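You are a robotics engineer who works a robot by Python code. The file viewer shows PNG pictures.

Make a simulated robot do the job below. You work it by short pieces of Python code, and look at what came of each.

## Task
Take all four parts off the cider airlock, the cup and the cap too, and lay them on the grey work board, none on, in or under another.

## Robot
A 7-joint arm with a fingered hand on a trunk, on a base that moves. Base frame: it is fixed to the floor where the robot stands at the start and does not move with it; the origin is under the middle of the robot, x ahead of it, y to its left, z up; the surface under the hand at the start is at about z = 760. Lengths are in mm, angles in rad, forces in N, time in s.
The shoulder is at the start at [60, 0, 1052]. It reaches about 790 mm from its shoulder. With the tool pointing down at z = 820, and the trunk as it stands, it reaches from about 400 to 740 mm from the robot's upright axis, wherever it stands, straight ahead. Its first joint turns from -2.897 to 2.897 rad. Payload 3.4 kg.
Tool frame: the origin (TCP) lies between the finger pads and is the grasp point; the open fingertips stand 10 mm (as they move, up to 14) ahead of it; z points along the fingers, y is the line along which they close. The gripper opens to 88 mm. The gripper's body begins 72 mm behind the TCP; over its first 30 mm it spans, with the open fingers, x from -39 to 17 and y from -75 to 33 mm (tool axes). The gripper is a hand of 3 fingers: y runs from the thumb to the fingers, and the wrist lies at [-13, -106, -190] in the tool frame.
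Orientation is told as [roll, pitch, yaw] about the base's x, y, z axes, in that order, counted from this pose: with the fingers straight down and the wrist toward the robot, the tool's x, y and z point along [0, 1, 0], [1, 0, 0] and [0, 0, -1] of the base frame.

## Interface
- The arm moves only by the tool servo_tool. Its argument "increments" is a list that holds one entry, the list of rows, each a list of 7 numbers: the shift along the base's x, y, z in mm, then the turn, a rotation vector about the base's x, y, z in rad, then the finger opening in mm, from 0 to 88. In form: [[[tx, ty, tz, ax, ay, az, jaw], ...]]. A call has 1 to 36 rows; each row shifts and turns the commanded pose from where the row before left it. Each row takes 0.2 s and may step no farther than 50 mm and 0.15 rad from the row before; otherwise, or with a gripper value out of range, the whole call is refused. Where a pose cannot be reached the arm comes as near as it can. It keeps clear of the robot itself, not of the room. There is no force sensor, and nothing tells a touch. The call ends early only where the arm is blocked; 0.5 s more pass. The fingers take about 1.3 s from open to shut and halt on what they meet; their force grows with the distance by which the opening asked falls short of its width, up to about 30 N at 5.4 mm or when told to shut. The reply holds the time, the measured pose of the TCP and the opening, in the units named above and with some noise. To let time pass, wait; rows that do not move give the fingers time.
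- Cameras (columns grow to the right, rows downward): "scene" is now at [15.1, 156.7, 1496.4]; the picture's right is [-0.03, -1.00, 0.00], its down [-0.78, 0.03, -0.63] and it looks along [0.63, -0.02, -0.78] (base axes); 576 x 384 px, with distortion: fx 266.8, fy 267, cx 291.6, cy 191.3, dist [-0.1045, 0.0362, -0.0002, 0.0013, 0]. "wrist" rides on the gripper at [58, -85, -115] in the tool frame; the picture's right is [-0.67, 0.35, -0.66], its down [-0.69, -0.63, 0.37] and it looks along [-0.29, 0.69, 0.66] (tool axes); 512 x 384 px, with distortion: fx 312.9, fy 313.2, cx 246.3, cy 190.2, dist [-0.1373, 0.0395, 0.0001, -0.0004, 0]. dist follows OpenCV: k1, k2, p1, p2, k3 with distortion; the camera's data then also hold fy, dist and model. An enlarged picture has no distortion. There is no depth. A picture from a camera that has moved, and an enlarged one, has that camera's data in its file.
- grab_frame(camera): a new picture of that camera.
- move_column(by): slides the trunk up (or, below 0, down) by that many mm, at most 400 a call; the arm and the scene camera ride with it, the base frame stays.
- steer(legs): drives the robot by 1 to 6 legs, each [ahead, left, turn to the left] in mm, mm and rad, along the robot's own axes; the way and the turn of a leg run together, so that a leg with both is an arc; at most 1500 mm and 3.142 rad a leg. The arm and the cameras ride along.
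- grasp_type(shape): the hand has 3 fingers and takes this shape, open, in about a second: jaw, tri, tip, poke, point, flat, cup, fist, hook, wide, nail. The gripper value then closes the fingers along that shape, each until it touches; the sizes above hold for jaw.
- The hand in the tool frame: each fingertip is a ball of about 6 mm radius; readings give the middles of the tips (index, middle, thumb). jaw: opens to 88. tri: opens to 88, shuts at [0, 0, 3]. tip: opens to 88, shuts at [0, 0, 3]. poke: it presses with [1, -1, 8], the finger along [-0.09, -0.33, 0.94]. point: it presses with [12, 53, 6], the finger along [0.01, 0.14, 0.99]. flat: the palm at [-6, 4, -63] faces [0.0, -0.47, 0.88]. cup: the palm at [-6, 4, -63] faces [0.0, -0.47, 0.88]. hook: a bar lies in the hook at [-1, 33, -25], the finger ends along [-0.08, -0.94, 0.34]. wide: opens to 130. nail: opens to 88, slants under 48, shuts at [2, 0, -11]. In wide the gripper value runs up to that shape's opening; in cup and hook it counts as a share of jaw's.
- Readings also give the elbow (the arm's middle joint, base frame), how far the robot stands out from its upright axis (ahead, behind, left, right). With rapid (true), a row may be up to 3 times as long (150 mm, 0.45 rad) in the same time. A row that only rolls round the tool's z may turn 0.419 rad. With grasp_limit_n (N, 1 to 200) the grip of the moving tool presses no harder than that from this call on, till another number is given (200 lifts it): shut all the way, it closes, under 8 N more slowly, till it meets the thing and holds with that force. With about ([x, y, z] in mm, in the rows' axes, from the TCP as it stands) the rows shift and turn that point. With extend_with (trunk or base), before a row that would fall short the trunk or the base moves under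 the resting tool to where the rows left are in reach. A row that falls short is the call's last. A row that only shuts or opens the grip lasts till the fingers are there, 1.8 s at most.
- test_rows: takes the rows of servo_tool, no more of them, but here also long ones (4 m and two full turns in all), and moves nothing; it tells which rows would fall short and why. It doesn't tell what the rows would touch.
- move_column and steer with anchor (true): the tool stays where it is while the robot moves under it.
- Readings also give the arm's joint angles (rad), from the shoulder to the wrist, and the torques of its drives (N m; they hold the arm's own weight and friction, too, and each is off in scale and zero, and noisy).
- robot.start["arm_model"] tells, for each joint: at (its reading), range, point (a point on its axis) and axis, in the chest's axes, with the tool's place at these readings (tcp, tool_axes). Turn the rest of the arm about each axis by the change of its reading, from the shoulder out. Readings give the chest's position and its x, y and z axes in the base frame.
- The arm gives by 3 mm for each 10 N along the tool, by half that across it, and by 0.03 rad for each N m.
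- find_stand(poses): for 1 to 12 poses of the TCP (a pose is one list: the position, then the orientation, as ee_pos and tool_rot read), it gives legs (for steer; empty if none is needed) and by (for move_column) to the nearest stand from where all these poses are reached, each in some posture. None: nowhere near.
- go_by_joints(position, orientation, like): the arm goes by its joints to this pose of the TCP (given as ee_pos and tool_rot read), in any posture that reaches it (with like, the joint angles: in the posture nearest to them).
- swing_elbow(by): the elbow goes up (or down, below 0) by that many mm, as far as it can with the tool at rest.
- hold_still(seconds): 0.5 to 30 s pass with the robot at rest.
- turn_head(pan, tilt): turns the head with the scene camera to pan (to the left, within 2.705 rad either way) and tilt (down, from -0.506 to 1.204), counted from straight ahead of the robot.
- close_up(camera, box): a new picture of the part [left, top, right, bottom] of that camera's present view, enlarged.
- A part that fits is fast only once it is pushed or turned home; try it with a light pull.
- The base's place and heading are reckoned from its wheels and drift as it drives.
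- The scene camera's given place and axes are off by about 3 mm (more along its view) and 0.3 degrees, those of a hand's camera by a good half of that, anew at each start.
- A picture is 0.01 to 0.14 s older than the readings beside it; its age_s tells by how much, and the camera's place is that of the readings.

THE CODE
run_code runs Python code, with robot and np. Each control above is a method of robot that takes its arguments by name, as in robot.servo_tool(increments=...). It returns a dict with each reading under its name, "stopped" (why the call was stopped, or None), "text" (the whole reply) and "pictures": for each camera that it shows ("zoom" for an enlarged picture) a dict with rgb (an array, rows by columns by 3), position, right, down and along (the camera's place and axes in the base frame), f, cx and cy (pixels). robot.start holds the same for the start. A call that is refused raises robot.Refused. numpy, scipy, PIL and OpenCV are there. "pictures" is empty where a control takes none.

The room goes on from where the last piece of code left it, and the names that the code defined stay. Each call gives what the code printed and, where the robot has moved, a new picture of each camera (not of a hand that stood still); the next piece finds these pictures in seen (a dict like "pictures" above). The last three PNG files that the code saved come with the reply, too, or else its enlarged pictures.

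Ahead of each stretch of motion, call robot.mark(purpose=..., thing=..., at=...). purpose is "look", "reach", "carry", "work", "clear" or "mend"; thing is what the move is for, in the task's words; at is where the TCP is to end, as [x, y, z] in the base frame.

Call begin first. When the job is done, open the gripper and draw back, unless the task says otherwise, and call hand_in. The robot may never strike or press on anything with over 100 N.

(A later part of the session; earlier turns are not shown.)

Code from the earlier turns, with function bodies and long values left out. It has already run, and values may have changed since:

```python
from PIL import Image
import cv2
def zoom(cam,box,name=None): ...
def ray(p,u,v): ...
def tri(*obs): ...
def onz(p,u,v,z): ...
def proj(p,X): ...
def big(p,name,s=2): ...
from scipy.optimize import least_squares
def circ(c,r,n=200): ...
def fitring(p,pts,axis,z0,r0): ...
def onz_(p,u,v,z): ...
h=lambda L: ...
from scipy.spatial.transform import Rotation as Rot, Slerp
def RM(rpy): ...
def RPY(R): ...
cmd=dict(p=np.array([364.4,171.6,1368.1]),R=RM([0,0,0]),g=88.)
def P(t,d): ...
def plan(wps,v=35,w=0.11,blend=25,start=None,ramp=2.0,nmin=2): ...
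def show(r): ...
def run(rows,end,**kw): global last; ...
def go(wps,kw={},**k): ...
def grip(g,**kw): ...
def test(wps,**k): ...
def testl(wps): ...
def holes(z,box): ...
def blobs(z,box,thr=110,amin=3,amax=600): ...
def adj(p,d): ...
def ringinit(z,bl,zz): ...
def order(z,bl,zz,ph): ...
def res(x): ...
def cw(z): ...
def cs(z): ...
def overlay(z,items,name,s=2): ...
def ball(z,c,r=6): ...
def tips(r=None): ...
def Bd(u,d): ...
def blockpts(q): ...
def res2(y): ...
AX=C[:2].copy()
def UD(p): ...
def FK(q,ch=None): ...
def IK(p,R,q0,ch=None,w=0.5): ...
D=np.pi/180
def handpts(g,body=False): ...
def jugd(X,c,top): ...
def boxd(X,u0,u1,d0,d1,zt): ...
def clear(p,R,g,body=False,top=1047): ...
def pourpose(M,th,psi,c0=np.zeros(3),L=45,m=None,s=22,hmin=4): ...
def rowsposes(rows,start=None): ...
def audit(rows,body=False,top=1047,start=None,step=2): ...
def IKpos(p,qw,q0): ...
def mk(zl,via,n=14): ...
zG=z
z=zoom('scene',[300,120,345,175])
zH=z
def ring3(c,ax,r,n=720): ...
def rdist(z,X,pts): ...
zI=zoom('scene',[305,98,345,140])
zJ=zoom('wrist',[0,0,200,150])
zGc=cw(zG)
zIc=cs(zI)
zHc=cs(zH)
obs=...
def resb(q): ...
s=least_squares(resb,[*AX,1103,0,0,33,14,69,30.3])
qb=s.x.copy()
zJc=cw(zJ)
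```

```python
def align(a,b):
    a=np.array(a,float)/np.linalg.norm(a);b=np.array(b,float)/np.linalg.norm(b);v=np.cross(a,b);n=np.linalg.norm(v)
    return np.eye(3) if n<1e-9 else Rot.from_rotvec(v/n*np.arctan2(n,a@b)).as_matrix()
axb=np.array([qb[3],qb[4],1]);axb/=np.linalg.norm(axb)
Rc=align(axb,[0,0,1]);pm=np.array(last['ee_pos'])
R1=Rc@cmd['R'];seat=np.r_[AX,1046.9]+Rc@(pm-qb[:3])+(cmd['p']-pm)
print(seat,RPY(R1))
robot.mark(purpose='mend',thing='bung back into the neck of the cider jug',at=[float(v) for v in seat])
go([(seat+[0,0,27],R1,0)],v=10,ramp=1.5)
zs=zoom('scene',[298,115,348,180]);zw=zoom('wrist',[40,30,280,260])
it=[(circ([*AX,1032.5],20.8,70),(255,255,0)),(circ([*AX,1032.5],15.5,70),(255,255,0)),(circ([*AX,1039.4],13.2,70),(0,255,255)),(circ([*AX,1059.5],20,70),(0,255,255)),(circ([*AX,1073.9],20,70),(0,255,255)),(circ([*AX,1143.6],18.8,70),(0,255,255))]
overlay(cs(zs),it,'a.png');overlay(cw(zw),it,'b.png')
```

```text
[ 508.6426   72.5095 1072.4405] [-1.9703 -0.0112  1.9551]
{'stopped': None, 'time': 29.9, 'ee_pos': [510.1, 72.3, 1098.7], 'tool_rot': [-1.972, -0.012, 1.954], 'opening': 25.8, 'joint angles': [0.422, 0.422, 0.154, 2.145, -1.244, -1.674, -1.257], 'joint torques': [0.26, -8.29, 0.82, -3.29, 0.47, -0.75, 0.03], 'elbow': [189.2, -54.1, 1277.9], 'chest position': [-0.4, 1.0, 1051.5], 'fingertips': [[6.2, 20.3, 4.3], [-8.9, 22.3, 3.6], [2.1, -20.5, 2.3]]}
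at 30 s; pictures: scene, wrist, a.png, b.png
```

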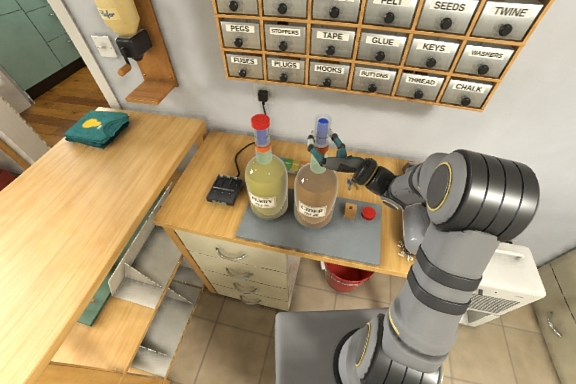

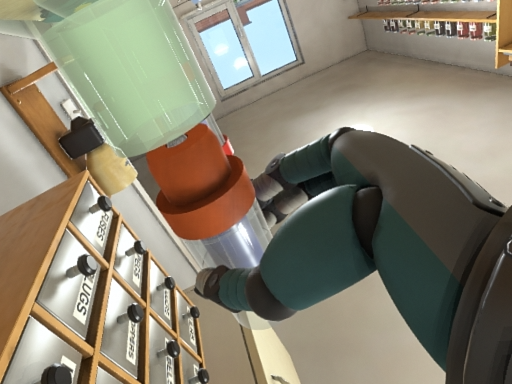

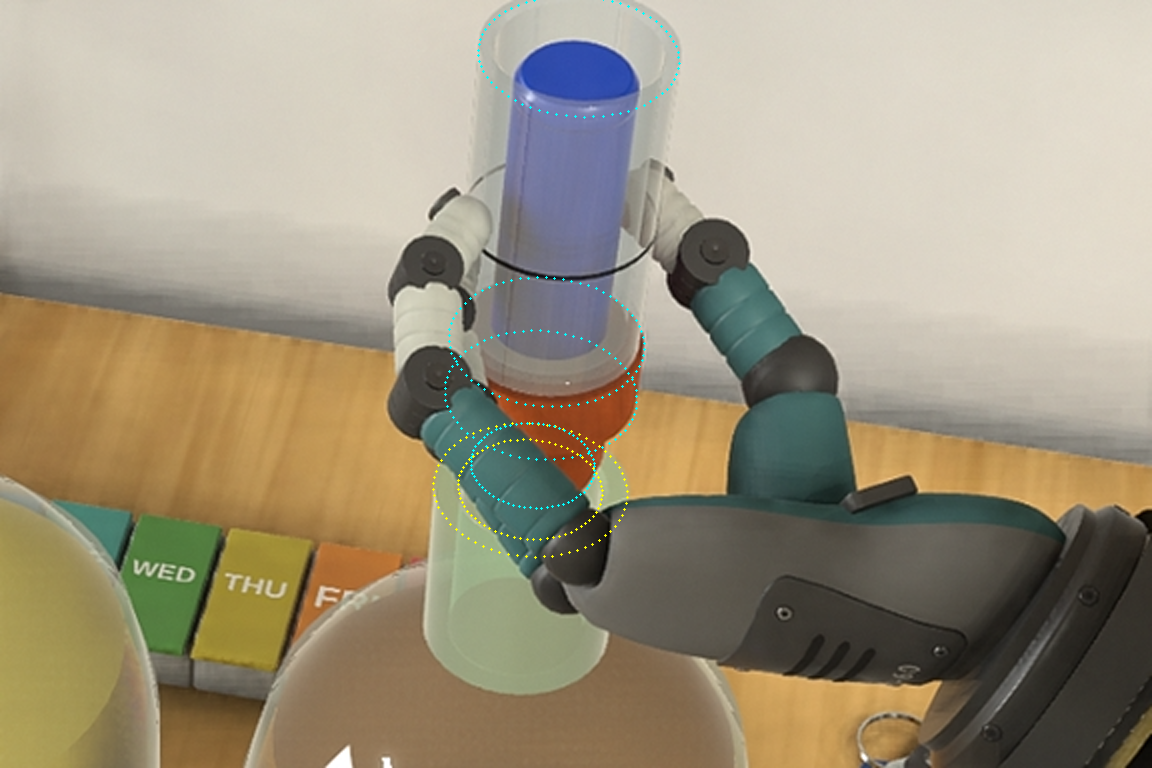

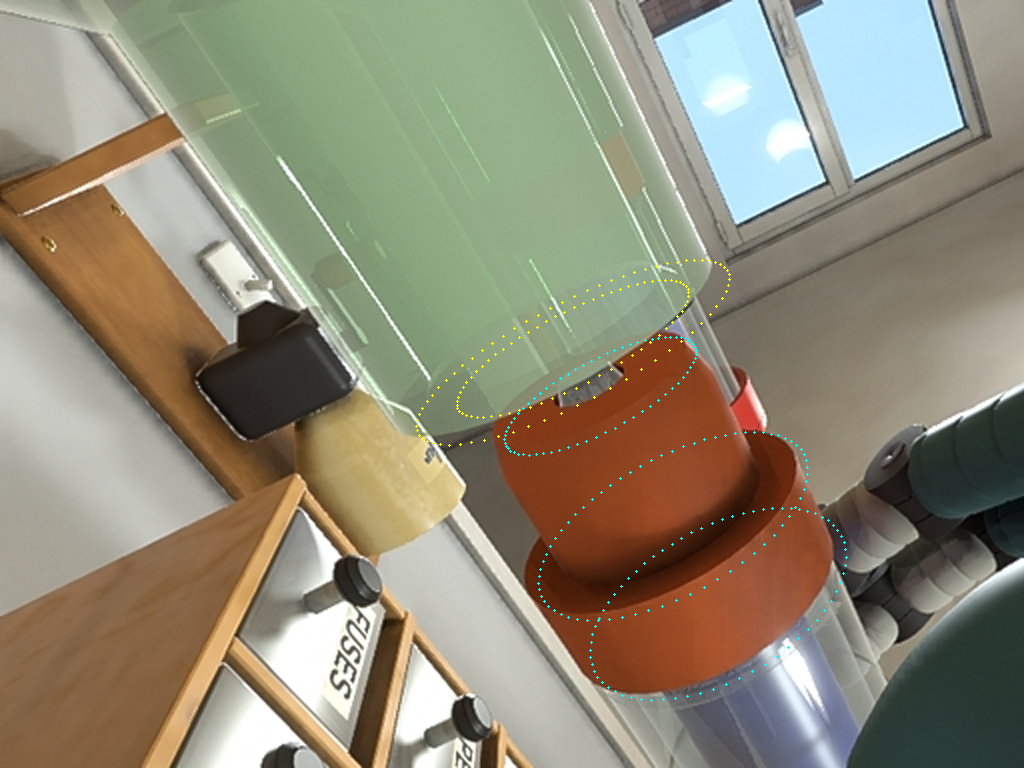

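```python
seat=seat+[-0.8,0,0]
go([(seat+[0,0,-4],R1,0)],v=5,ramp=1.5)
def look(nm=('a.png','b.png')):
    zs=zoom('scene',[298,115,348,180]);zw=zoom('wrist',[60,70,300,330])
    it=[(circ([*AX,1032.5],20.8,70),(255,255,0)),(circ([*AX,1046.9],20,70),(0,255,255)),(circ([*AX,1116.6],18.8,70),(0,255,255)),(circ([*AX,990.5],21,70),(255,255,0))]
    overlay(cs(zs),it,nm[0]);overlay(cw(zw),it,nm[1]);return zs,zw
look();print(cmd['p'])
```

```text
{'stopped': None, 'time': 31.7, 'ee_pos': [509.8, 73.4, 1071.4], 'tool_rot': [-1.973, -0.012, 1.954], 'opening': 25.7, 'joint angles': [0.415, 0.513, 0.147, 2.136, -1.264, -1.696, -1.337], 'joint torques': [0.44, -7.44, 0.1, -2.15, 0.17, -0.04, 0.15], 'elbow': [205.4, -59.2, 1267.1], 'chest position': [0.5, 1.9, 1051.7], 'fingertips': [[6.2, 20.3, 4.3], [-8.9, 22.3, 3.6], [0.5, -21.2, 2.0]]}
[ 507.8426   72.5095 1068.4405]
at 32 s; pictures: scene, wrist, a.png, b.png
```

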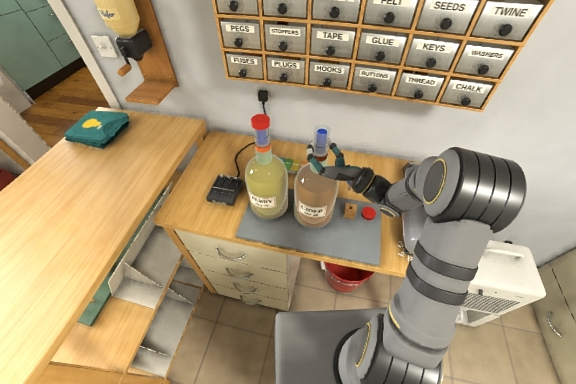

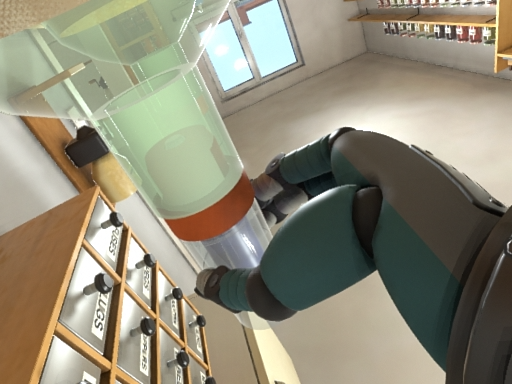

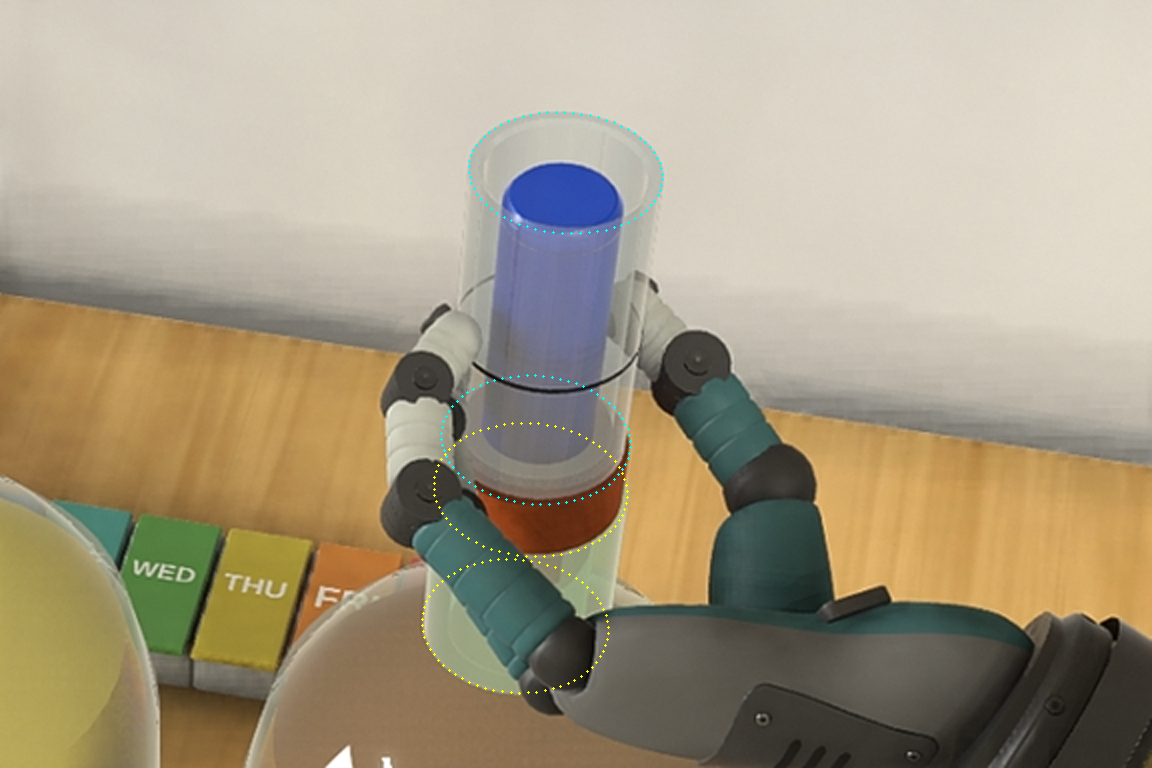

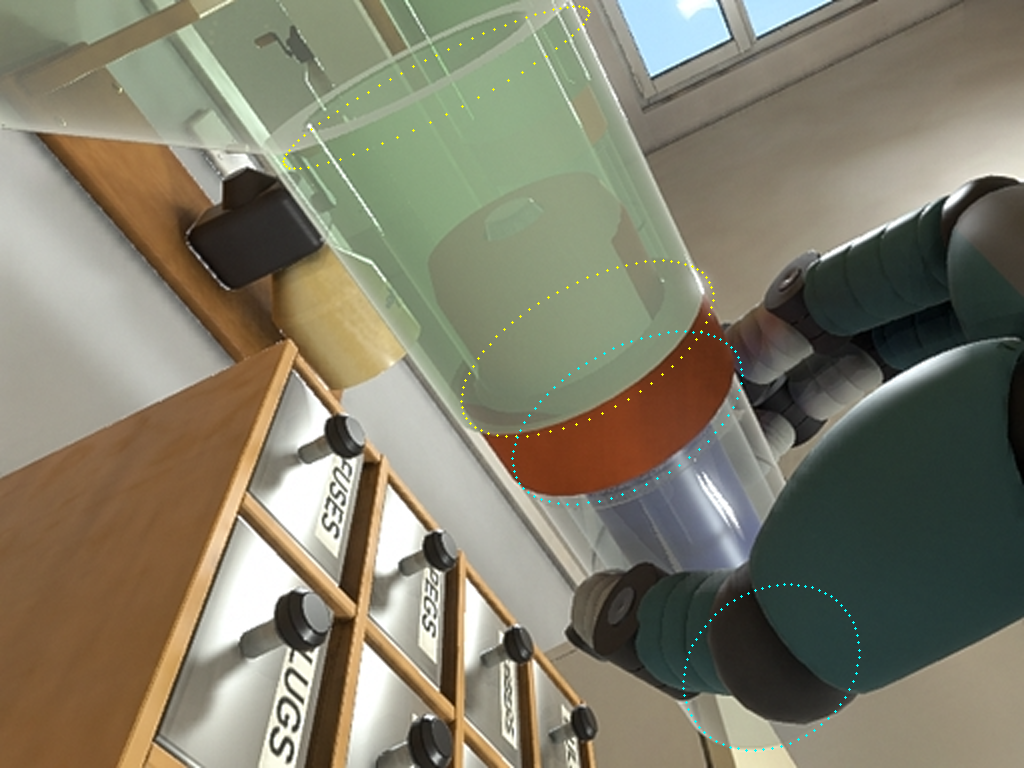

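```python
def avg(n=12):
    T=[];Pp=[]
    for i in range(n):
        r=robot.grab_frame(camera='wrist')
        if 'joint torques' not in r: print(r.keys());return
        T.append(r['joint torques']);Pp.append(r['ee_pos'])
    print('torques',np.mean(T,0).round(2),'pos-cmd',(np.mean(Pp,0)-cmd['p']).round(1));return np.mean(T,0)
avg()
zt0=zoom('wrist',[155,165,260,250]);big(zt0,'c.png')
def Rz(a): return Rot.from_euler('z',a).as_matrix()
off=np.array([1.4,0.6,0]) # TCP from the neck's axis
def tw(dpsi,dz,Rb=None):
    return (seat-off+Rz(dpsi)@off+[0,0,dz],Rz(dpsi)@(R1 if Rb is None else Rb),0)
wp=[tw(0,-8),tw(0,0.5),tw(-10*D,2.5),tw(-20*D,4.5),tw(-32*D,7)]
rows,end=plan(wp,v=3,w=0.06,blend=0.5,ramp=1);print(len(rows),robot.test_rows(increments=[rows])['text'])
```

```text
dict_keys(['stopped', 'text', 'taken', 'pictures'])
15 every row is in reach
fingertips at the last pose, as now bent (base frame): [[518.0, 90.0, 1075.0], [512.0, 93.0, 1089.0], [508.0, 51.0, 1079.0]]
at 32 s; pictures: scene, wrist, c.png
```

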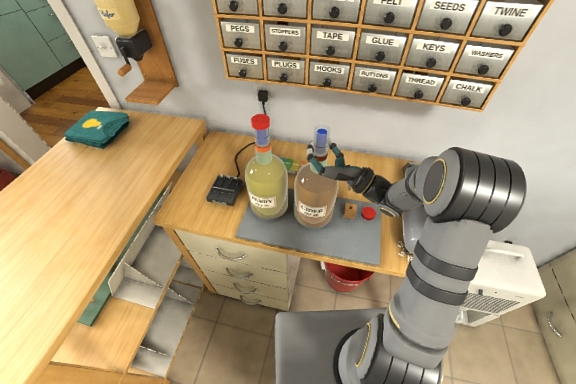

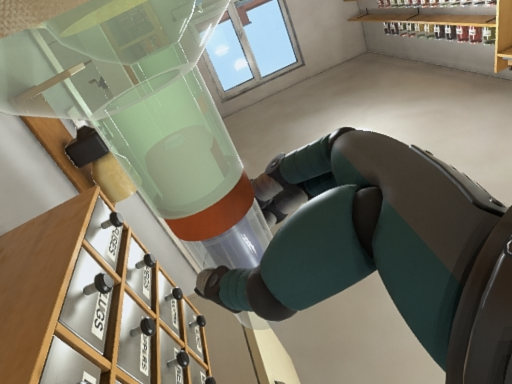

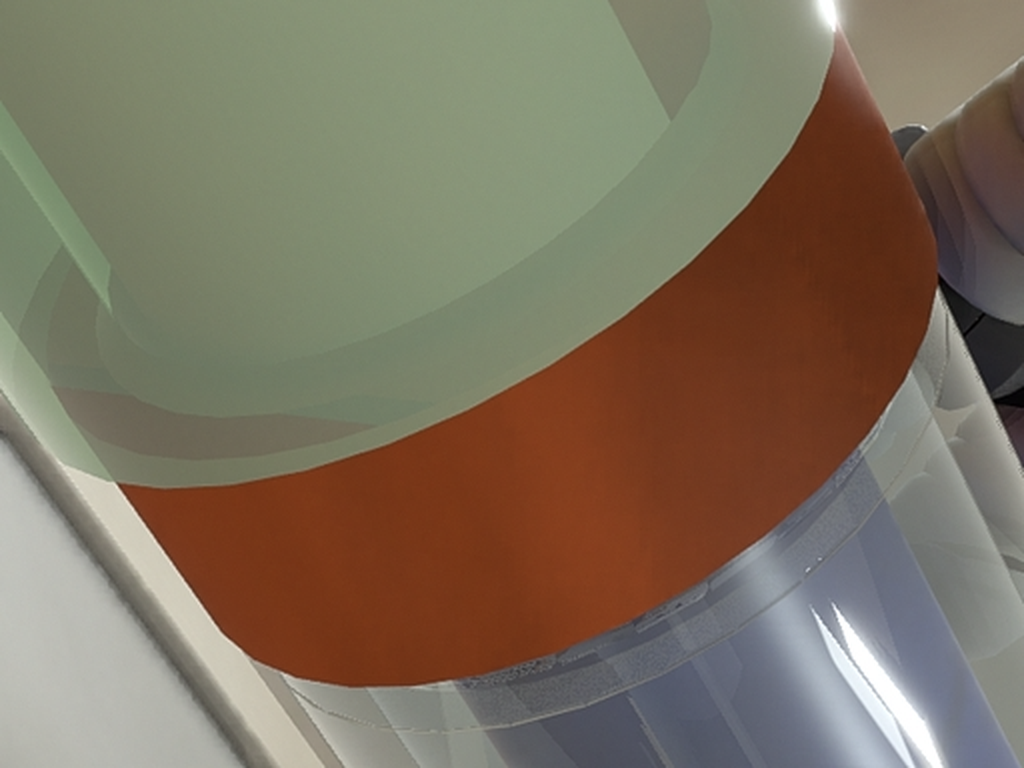

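```python
go([tw(0,-8.5)],v=3,ramp=1)
robot.mark(purpose='work',thing='body of the cider airlock',at=[float(v) for v in seat+[0,0,7]])
go(wp[1:],v=4,w=0.06,blend=0.5,ramp=1)
look();zt1=zoom('wrist',[155,165,260,250])
def enh(z):
    im=z['rgb'][...,0].astype(np.float32);a=cv2.GaussianBlur(im,(0,0),1.5);b=cv2.GaussianBlur(im,(0,0),14)
    return np.clip(128+(a-b)/(b+5)*2500,0,255).astype(np.uint8)
Image.fromarray(np.hstack([enh(zt0),enh(zt1)])).save('c.png')
```

```text
{'stopped': None, 'time': 32.6, 'ee_pos': [508.6, 72.7, 1068.0], 'tool_rot': [-1.98, -0.014, 1.955], 'opening': 25.7, 'joint angles': [0.414, 0.525, 0.147, 2.129, -1.262, -1.702, -1.346], 'joint torques': [0.17, -3.56, -0.56, 0.66, -0.78, 1.6, 0.38], 'elbow': [207.6, -60.9, 1261.0], 'chest position': [-1.5, 0.1, 1052.0], 'fingertips': [[6.2, 20.3, 4.3], [-8.9, 22.3, 3.6], [-0.2, -20.9, 1.9]]}
{'stopped': None, 'time': 35.6, 'ee_pos': [508.3, 70.5, 1079.3], 'tool_rot': [-1.973, -0.006, 1.4], 'opening': 25.9, 'joint angles': [0.304, 0.307, 0.297, 2.471, -0.534, -1.525, -1.7], 'joint torques': [-0.02, -6.57, 0.89, -2.31, 0.09, -0.79, 0.06], 'elbow': [165.4, -23.0, 1290.7], 'chest position': [-1.4, 0.8, 1052.2], 'fingertips': [[6.1, 20.1, 4.2], [-8.9, 22.3, 3.6], [1.0, -21.5, 2.1]]}
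at 36 s; pictures: scene, wrist, a.png, b.png, c.png
```

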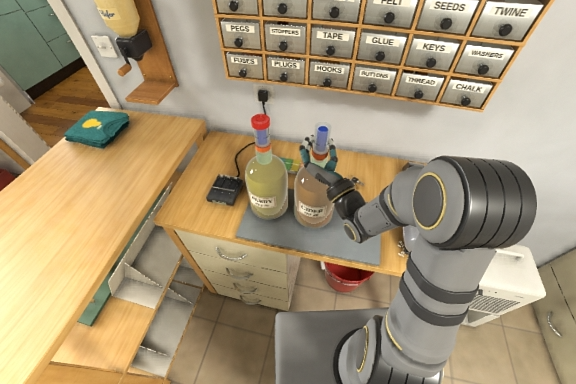

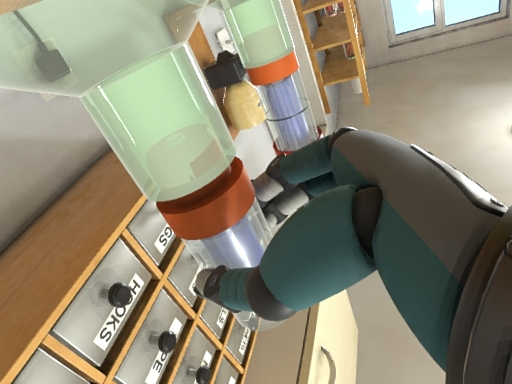

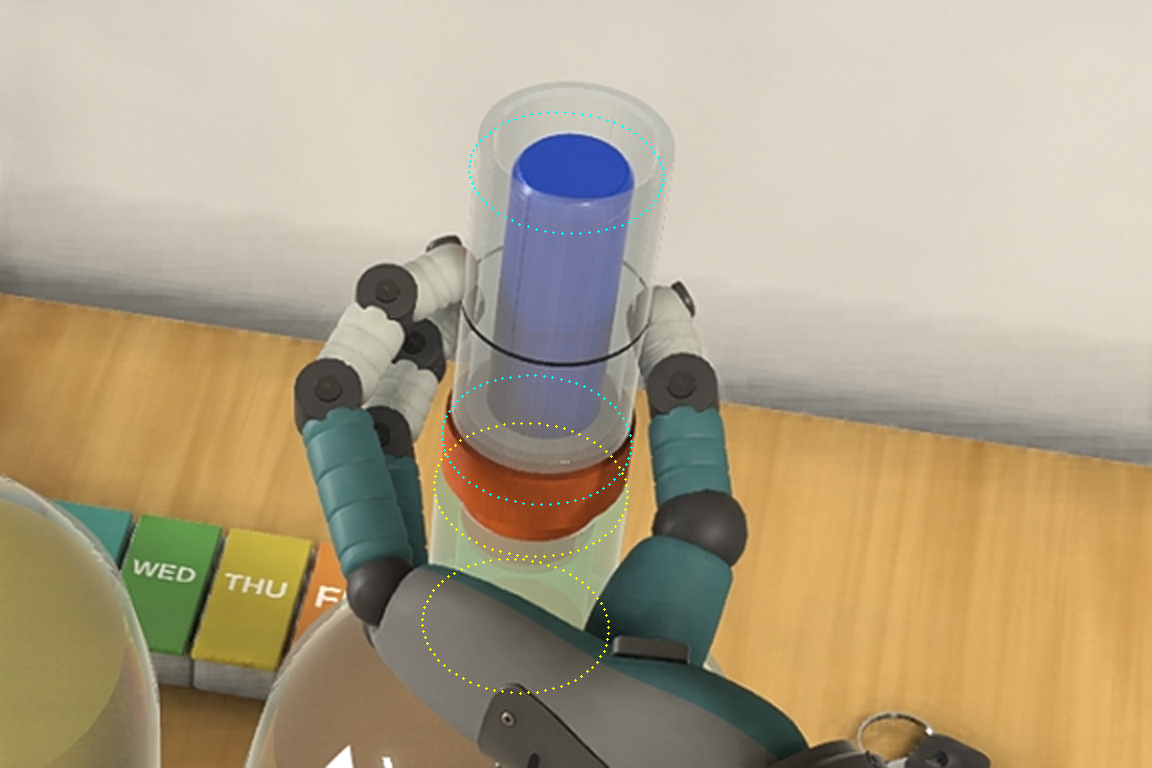

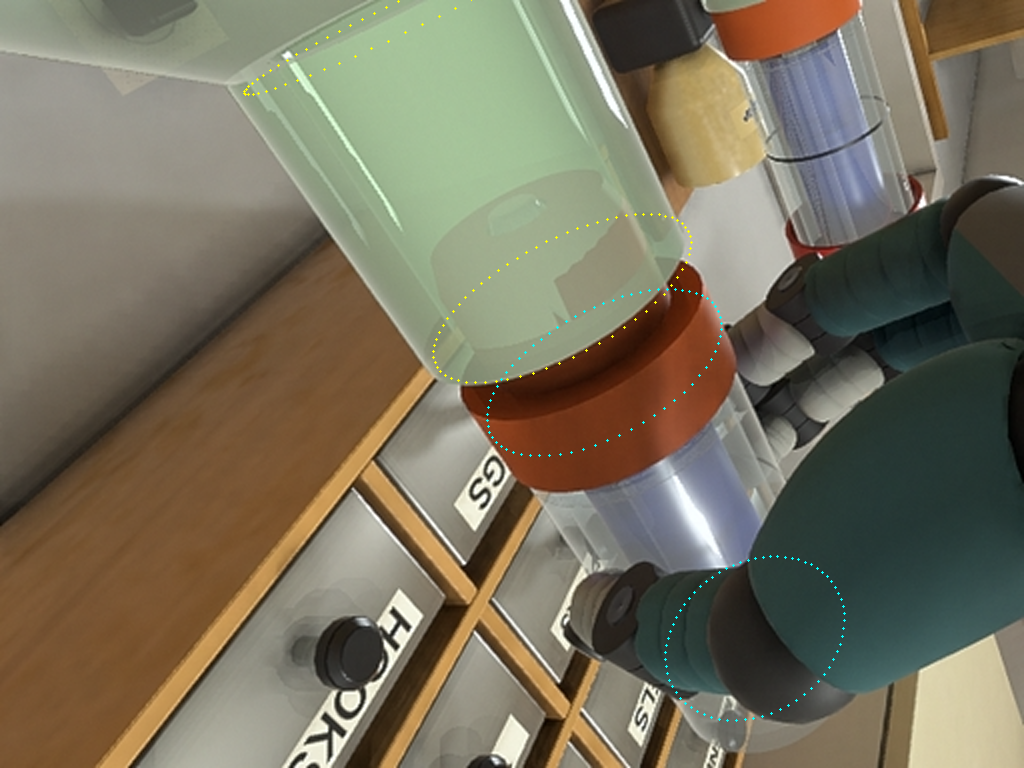

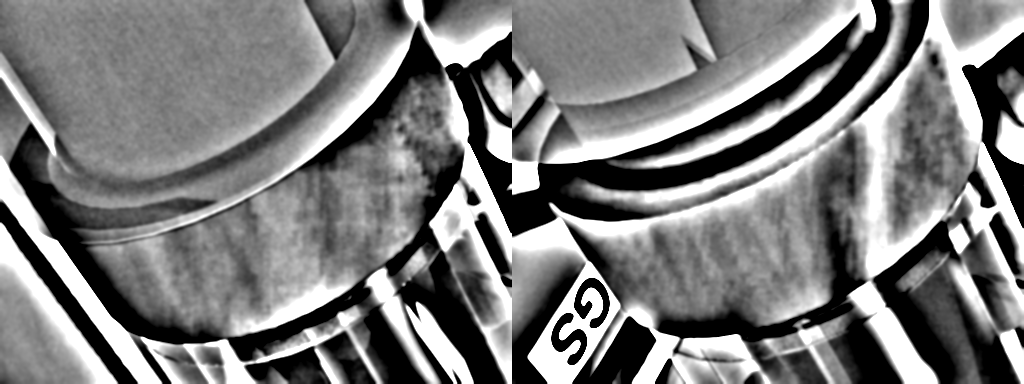

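```python
T0=np.array(last['joint torques'])
def Fz(r,T0=None):
    p,R,pts,axs=FK(r['joint angles']);J=np.array([np.cross(axs[i],p-pts[i]) for i in range(7)])/1000
    dT=np.array(r['joint torques'])-(globals()['T0'] if T0 is None else T0);w=np.array([1/.5,1/.7,1/.4,1/.5,1/.15,1/.15,1/.08])
    F=np.linalg.lstsq(J*w[:,None],dT*w,rcond=None)[0];return F.round(1)
seat=seat+[0,1.0,0]
robot.mark(purpose='mend',thing='bung back into the neck of the cider jug',at=[float(v) for v in seat])
PSI=-32*D
r=go([tw(PSI,-15)],v=4,ramp=1);print('F',Fz(r))
zs=zoom('scene',[298,115,348,180],'a.png');zw=zoom('wrist',[130,110,280,260],'b.png')
```

```text
{'stopped': None, 'time': 37.3, 'ee_pos': [510.4, 72.2, 1066.2], 'tool_rot': [-1.991, -0.018, 1.401], 'opening': 25.5, 'joint angles': [0.293, 0.393, 0.288, 2.443, -0.546, -1.583, -1.745], 'joint torques': [-0.49, 2.51, -0.42, 4.29, -0.49, 3.66, 0.63], 'elbow': [185.0, -28.2, 1280.9], 'chest position': [-1.5, -0.5, 1050.8], 'fingertips': [[4.9, 20.2, 3.5], [-10.7, 22.1, 2.3], [-3.1, -21.1, 1.7]]}
F [ -0.    1.6 -21.4]
at 37 s; pictures: scene, wrist, a.png, b.png
```

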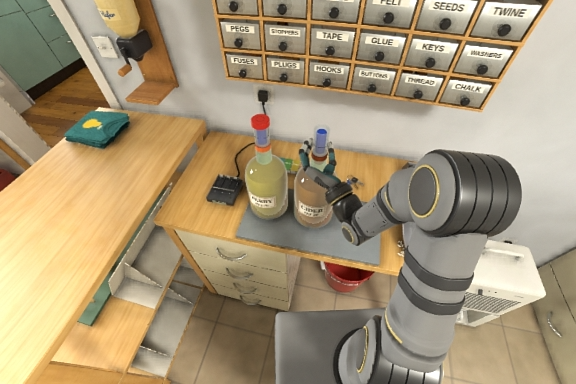

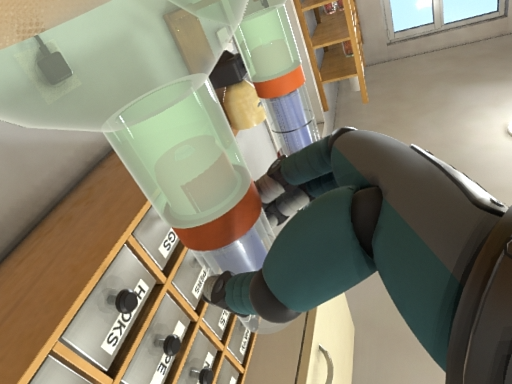

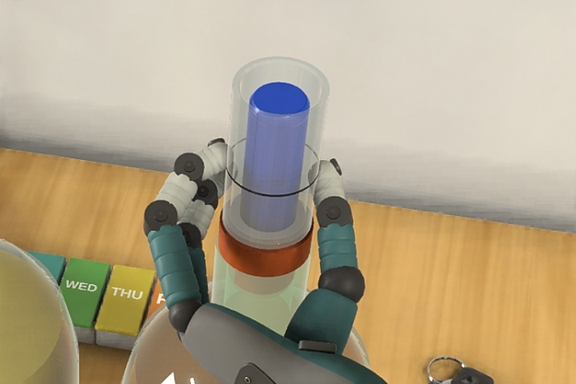

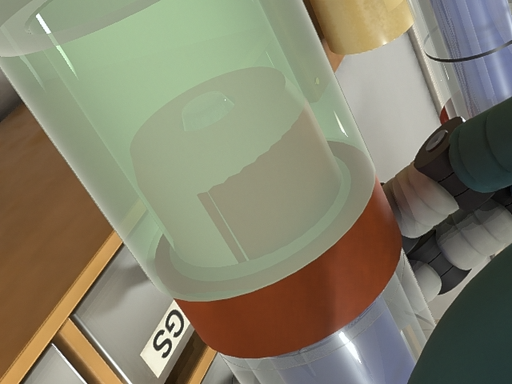

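```python
robot.mark(purpose='work',thing='body of the cider airlock',at=[float(v) for v in seat+[0,0,8]])
ims=[]
for dz in (1.5,4,6.5):
    r=go([tw(PSI,dz)],v=5,ramp=1,nmin=1);print(dz,'F',Fz(r))
    ims.append(zoom('wrist',[130,110,280,260])['rgb'])
Image.fromarray(np.hstack(ims)).save('a.png')
```

```text
{'stopped': None, 'time': 38.6, 'ee_pos': [509.8, 73.6, 1072.4], 'tool_rot': [-1.969, -0.008, 1.401], 'opening': 25.7, 'joint angles': [0.297, 0.333, 0.291, 2.464, -0.534, -1.538, -1.712], 'joint torques': [0.35, -7.7, 0.72, -2.48, 0.05, -0.8, 0.12], 'elbow': [173.9, -25.8, 1286.0], 'chest position': [-0.1, 1.0, 1052.4], 'fingertips': [[5.5, 20.0, 3.4], [-8.8, 22.1, 2.5], [-0.8, -20.5, 2.7]]}
1.5 F [ 0.3 -0.1  0.3]
{'stopped': None, 'time': 39.2, 'ee_pos': [509.9, 72.6, 1074.2], 'tool_rot': [-1.969, -0.008, 1.401], 'opening': 25.7, 'joint angles': [0.297, 0.325, 0.291, 2.466, -0.534, -1.532, -1.705], 'joint torques': [0.58, -7.68, 0.7, -2.64, 0.12, -0.76, 0.1], 'elbow': [171.3, -21.2, 1288.6], 'chest position': [-0.1, 1.0, 1052.5], 'fingertips': [[5.5, 20.0, 3.4], [-8.8, 22.1, 2.5], [-1.7, -21.9, 2.4]]}
4 F [ 0.9 -0.2  0.4]
{'stopped': None, 'time': 39.8, 'ee_pos': [509.5, 72.0, 1077.2], 'tool_rot': [-1.969, -0.01, 1.401], 'opening': 25.7, 'joint angles': [0.298, 0.314, 0.293, 2.468, -0.532, -1.527, -1.698], 'joint torques': [0.62, -7.88, 0.46, -2.74, 0.17, -0.85, 0.08], 'elbow': [169.6, -19.5, 1289.2], 'chest position': [-0.1, 1.0, 1052.5], 'fingertips': [[5.5, 20.0, 3.4], [-8.8, 22.1, 2.5], [-1.7, -21.9, 2.4]]}
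6.5 F [ 0.7 -0.6  0.8]
at 40 s; pictures: scene, wrist, a.png
```

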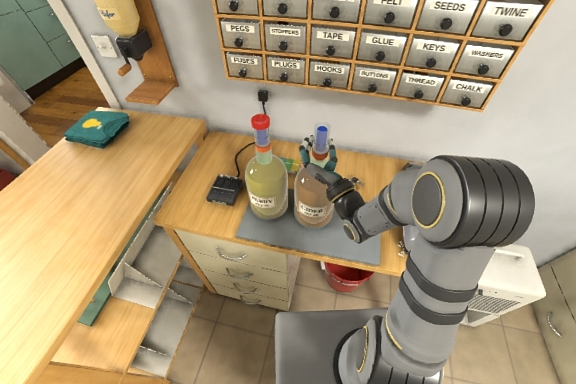

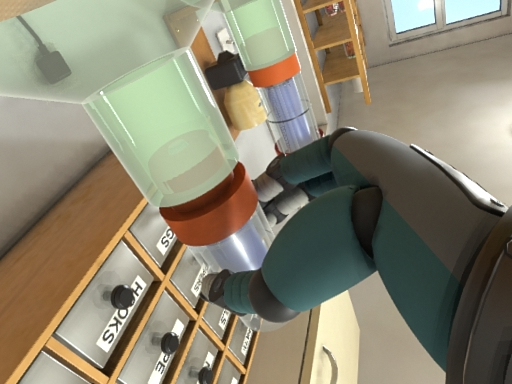

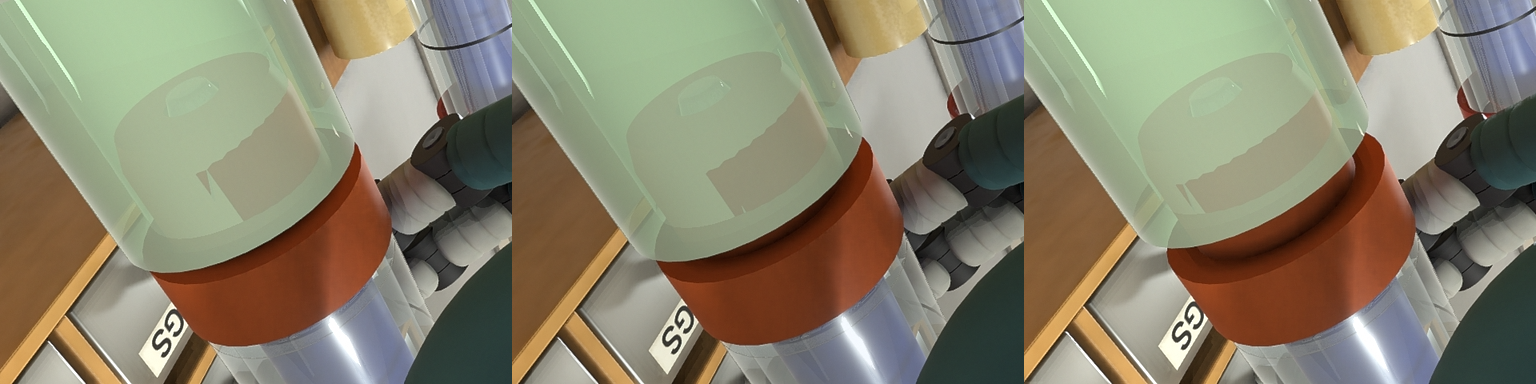

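```python
T0=np.array([0.5,-7.75,0.6,-2.6,0.12,-0.8,0.1])
yaw=RPY(cmd['R'])[2];hq=np.array([np.sin(yaw),-np.cos(yaw),0]);nq=np.array([np.cos(yaw),np.sin(yaw),0])
base_p,base_R=tw(PSI,3.5)[:2]   # bung about 5 mm proud
def cant(ang,side,up,pull_ang=None):
    Rr=Rot.from_rotvec(-nq*ang).as_matrix()   # top toward the hand
    return (base_p-hq*side+np.array([0,0,up]),Rr@base_R,0)
print((Rot.from_rotvec(-nq*0.1).as_matrix()@[0,0,1])@hq)
w_=[cant(9*D,5.5,0)]
rows,end=plan(w_,v=2,w=0.05,ramp=1);print(robot.test_rows(increments=[rows])['text'],clear(*w_[0][:2],39,top=1000))
r=run(rows,end);print('F',Fz(r),Fz(r)@hq)
zs=zoom('scene',[298,115,348,180],'a.png');zw=zoom('wrist',[130,110,280,260],'b.png')
```

```text
-0.09983341664682818
every row is in reach
fingertips at the last pose, as now bent (base frame): [[512.0, 92.0, 1072.0], [505.0, 96.0, 1085.0], [500.0, 53.0, 1078.0]] {'jug': np.float64(30.380725002007935), 'perry': np.float64(82.46057722943321), 'blk': np.float64(135.50929020593273), 'cap': np.float64(166.41072714065248), 'vac': np.float64(136.28201370126467), 'brd': np.float64(152.75515677492615)}
{'stopped': None, 'time': 41.3, 'ee_pos': [505.7, 75.0, 1075.6], 'tool_rot': [-2.125, -0.006, 1.401], 'opening': 25.7, 'joint angles': [0.279, 0.449, 0.267, 2.423, -0.588, -1.709, -1.854], 'joint torques': [0.57, -7.73, 0.65, -2.05, 0.07, -0.85, 0.01], 'elbow': [197.2, -30.1, 1270.1], 'chest position': [-0.0, 1.0, 1052.5], 'fingertips': [[5.9, 19.3, 2.7], [-8.8, 22.1, 2.5], [-2.7, -20.9, 2.3]]}
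F [-1.8 -0.4 -0.4] -1.70339466916495
at 41 s; pictures: scene, wrist, a.png, b.png
```

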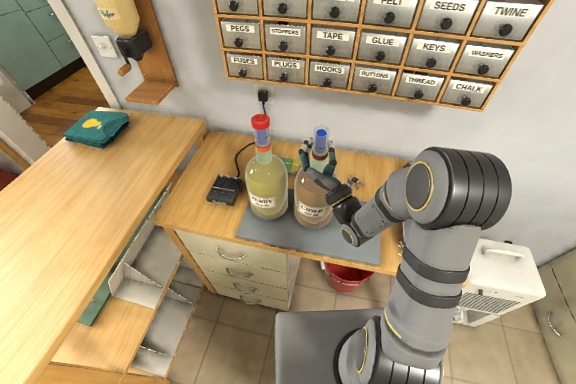

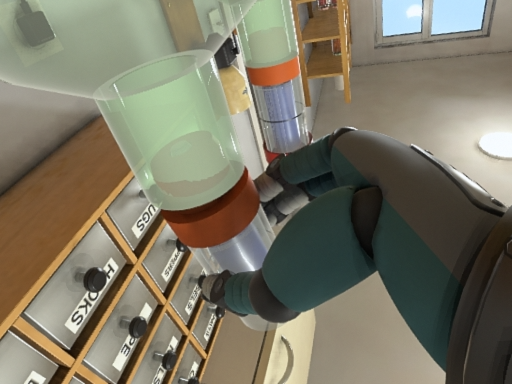

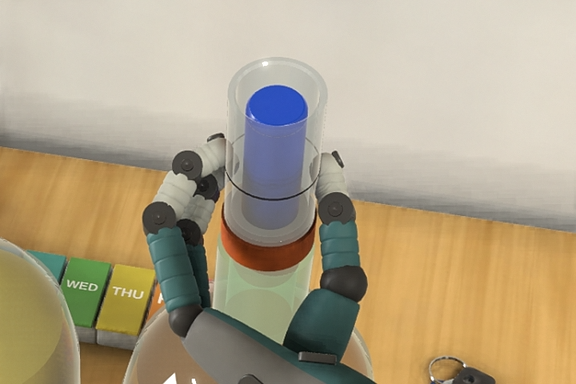

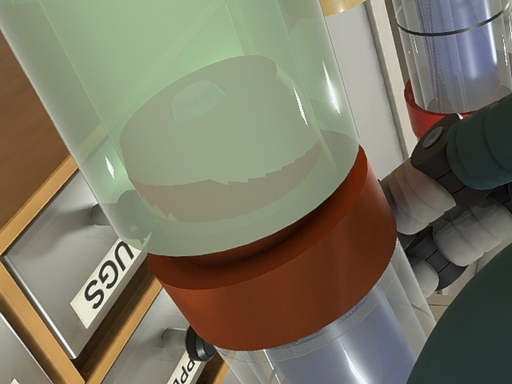

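```python
ims=[zw['rgb']]
for ang,side,up in ((11,8,3),(13,10.5,6)):
    r=go([cant(ang*D,side,up)],v=3,w=0.05,ramp=1,nmin=1);print('F',Fz(r),Fz(r)@hq)
    ims.append(zoom('wrist',[130,110,280,260])['rgb'])
Image.fromarray(np.hstack(ims)).save('a.png')
zs=zoom('scene',[280,105,370,235],'b.png')
```

```text
{'stopped': None, 'time': 42.3, 'ee_pos': [502.5, 75.5, 1079.0], 'tool_rot': [-2.159, -0.014, 1.403], 'opening': 25.7, 'joint angles': [0.274, 0.464, 0.265, 2.416, -0.595, -1.745, -1.881], 'joint torques': [-0.08, -7.65, 0.81, -2.48, -0.13, -0.88, 0.03], 'elbow': [204.4, -29.7, 1270.1], 'chest position': [-0.0, 0.9, 1052.5], 'fingertips': [[5.9, 19.3, 2.7], [-8.8, 22.1, 2.5], [-2.7, -20.9, 2.3]]}
F [-1.1  0.7  0.1] -1.204701088479098
{'stopped': None, 'time': 43.4, 'ee_pos': [498.9, 74.7, 1080.3], 'tool_rot': [-2.198, -0.009, 1.403], 'opening': 25.9, 'joint angles': [0.304, 0.483, 0.291, 2.409, -0.623, -1.77, -1.925], 'joint torques': [0.76, -8.55, 0.72, -2.1, 0.07, -0.79, 0.06], 'elbow': [206.7, -35.2, 1271.0], 'chest position': [-0.0, 1.0, 1052.4], 'fingertips': [[5.9, 19.3, 2.7], [-8.8, 22.1, 2.5], [-2.7, -20.9, 2.3]]}
F [-1.  -0.2 -0.2] -0.9501830230417164
at 43 s; pictures: scene, wrist, a.png, b.png
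```

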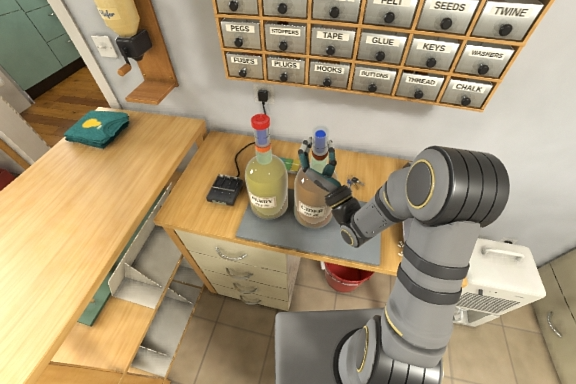

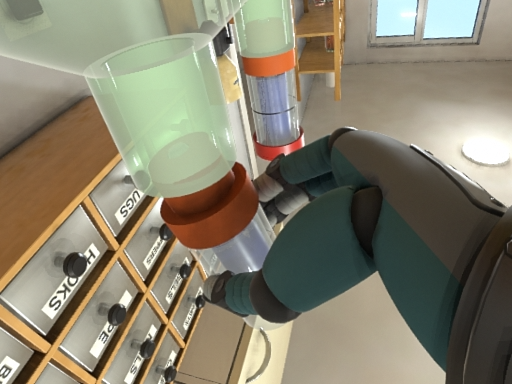

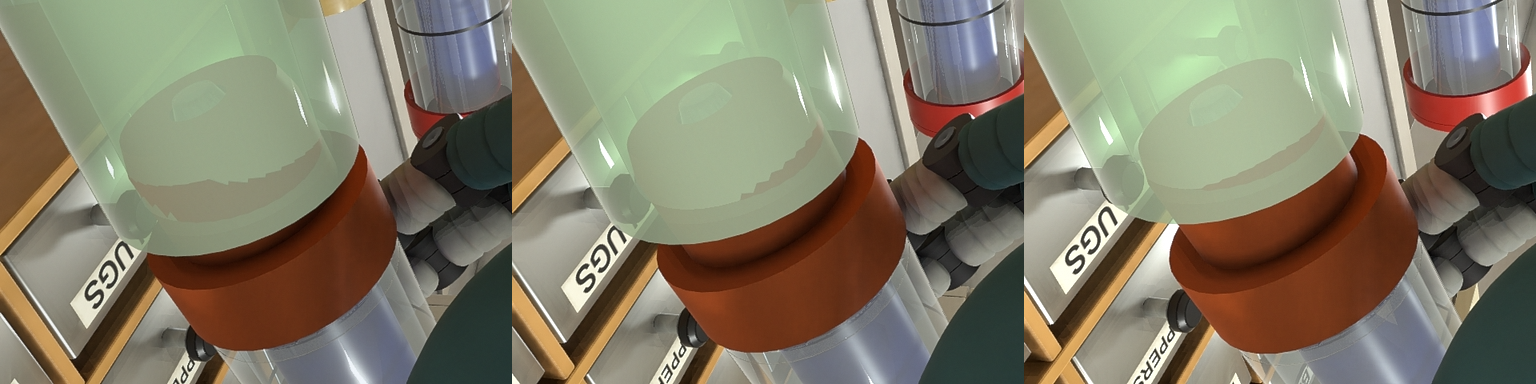

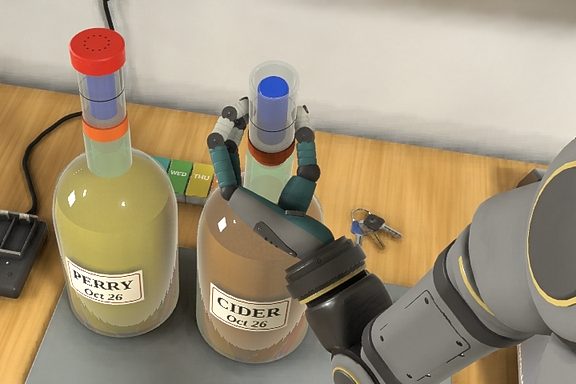

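```python
T0=np.array([0.5,-8.2,0.7,-2.4,0.05,-0.82,0.06])
ims=[]
r=go([cant(14*D,8,-2)],v=3,w=0.05,ramp=1,nmin=1);print('F',Fz(r),Fz(r)@hq,np.array(r['ee_pos'])-cmd['p'])
ims.append(zoom('wrist',[130,110,280,260])['rgb'])
Image.fromarray(np.hstack(ims)).save('a.png')
look(('b.png','c.png'));
```

```text
{'stopped': None, 'time': 44.5, 'ee_pos': [501.7, 75.0, 1074.2], 'tool_rot': [-2.212, -0.012, 1.403], 'opening': 25.6, 'joint angles': [0.298, 0.529, 0.283, 2.384, -0.639, -1.794, -1.946], 'joint torques': [1.06, -6.41, -0.15, -1.34, 0.23, -0.21, 0.08], 'elbow': [216.3, -36.0, 1258.2], 'chest position': [-0.3, 1.2, 1052.5], 'fingertips': [[5.9, 19.3, 2.7], [-10.0, 22.8, 4.2], [-3.6, -20.9, 1.3]]}
F [-0.8 -1.3 -3.9] -0.5625054075943955 [1.6311 0.9366 0.2595]
at 44 s; pictures: scene, wrist, a.png, b.png, c.png
```

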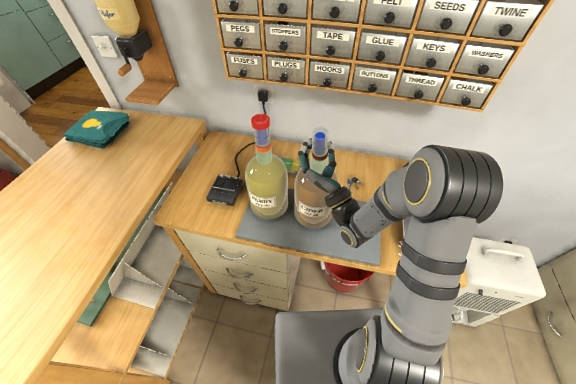

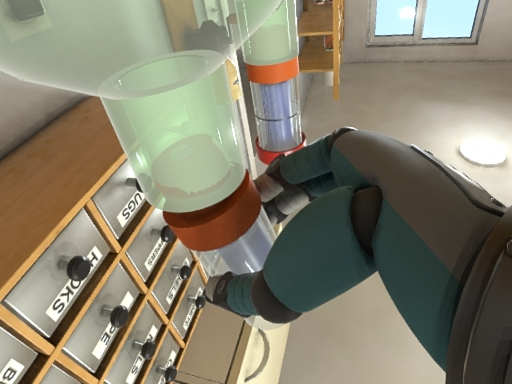

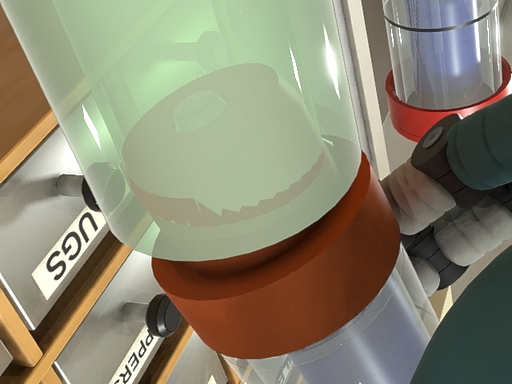

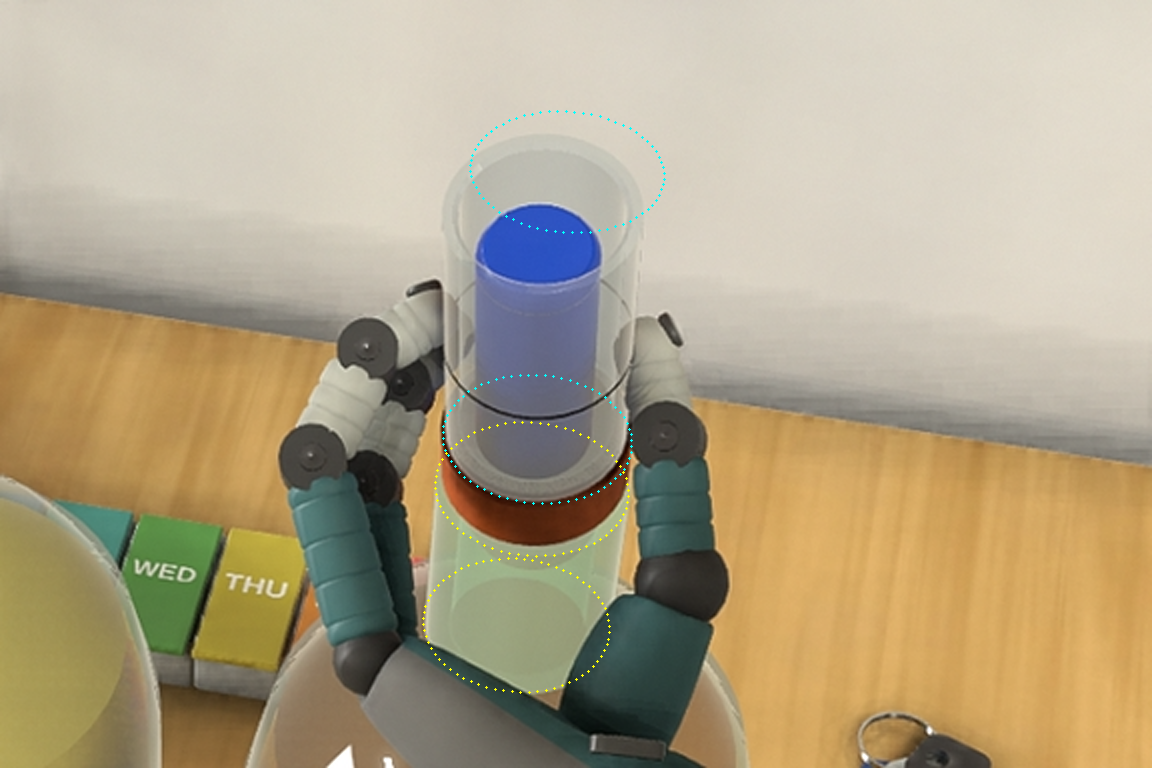

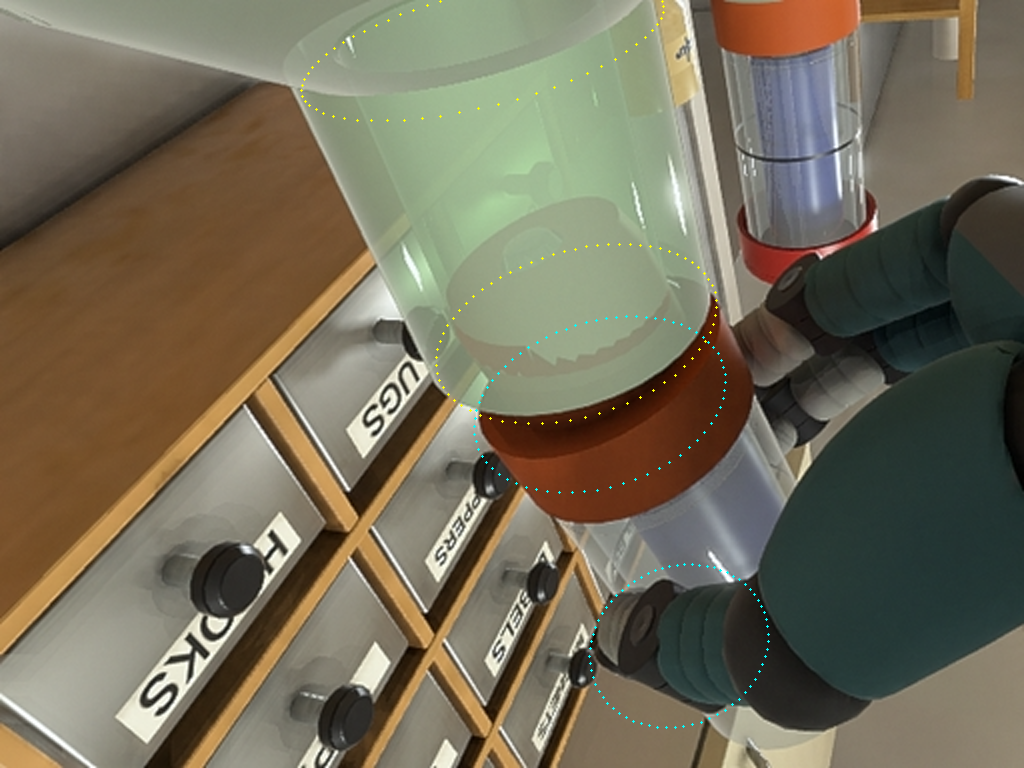

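```python
ims=[]
for ang,side,up in ((17,11.5,0),(19,14,3)):
    r=go([cant(ang*D,side,up)],v=3,w=0.05,ramp=1,nmin=1);print('F',Fz(r),Fz(r)@hq,np.array(r['ee_pos'])-cmd['p'])
    ims.append(zoom('wrist',[130,110,280,260])['rgb'])
    if abs(Fz(r)@hq)>4: break
Image.fromarray(np.hstack(ims)).save('a.png')
look(('b.png','c.png'));
```

```text
{'stopped': None, 'time': 45.4, 'ee_pos': [497.2, 75.9, 1075.3], 'tool_rot': [-2.265, -0.011, 1.402], 'opening': 25.8, 'joint angles': [0.288, 0.564, 0.272, 2.367, -0.661, -1.848, -1.998], 'joint torques': [-0.11, -8.54, 0.75, -1.33, -0.13, -0.83, 0.01], 'elbow': [221.2, -40.9, 1254.4], 'chest position': [0.2, 0.9, 1052.3], 'fingertips': [[5.9, 19.3, 2.7], [-10.0, 22.8, 4.2], [-3.3, -20.9, 1.7]]}
F [-2.5  0.2 -1. ] -2.496816073031734 [ 0.578   1.2298 -0.6405]
{'stopped': None, 'time': 46.7, 'ee_pos': [494.4, 75.6, 1078.5], 'tool_rot': [-2.304, -0.009, 1.401], 'opening': 25.8, 'joint angles': [0.283, 0.576, 0.262, 2.358, -0.682, -1.878, -2.026], 'joint torques': [0.67, -8.62, 0.87, -1.82, 0.06, -0.82, 0.03], 'elbow': [226.5, -37.8, 1251.9], 'chest position': [0.1, 1.0, 1052.4], 'fingertips': [[5.9, 19.3, 2.7], [-10.0, 22.8, 4.2], [-3.3, -20.9, 1.7]]}
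F [-0.9 -0.2 -0.4] -0.851697334582475 [ 0.2402  0.4964 -0.4405]
at 47 s; pictures: scene, wrist, a.png, b.png, c.png
```

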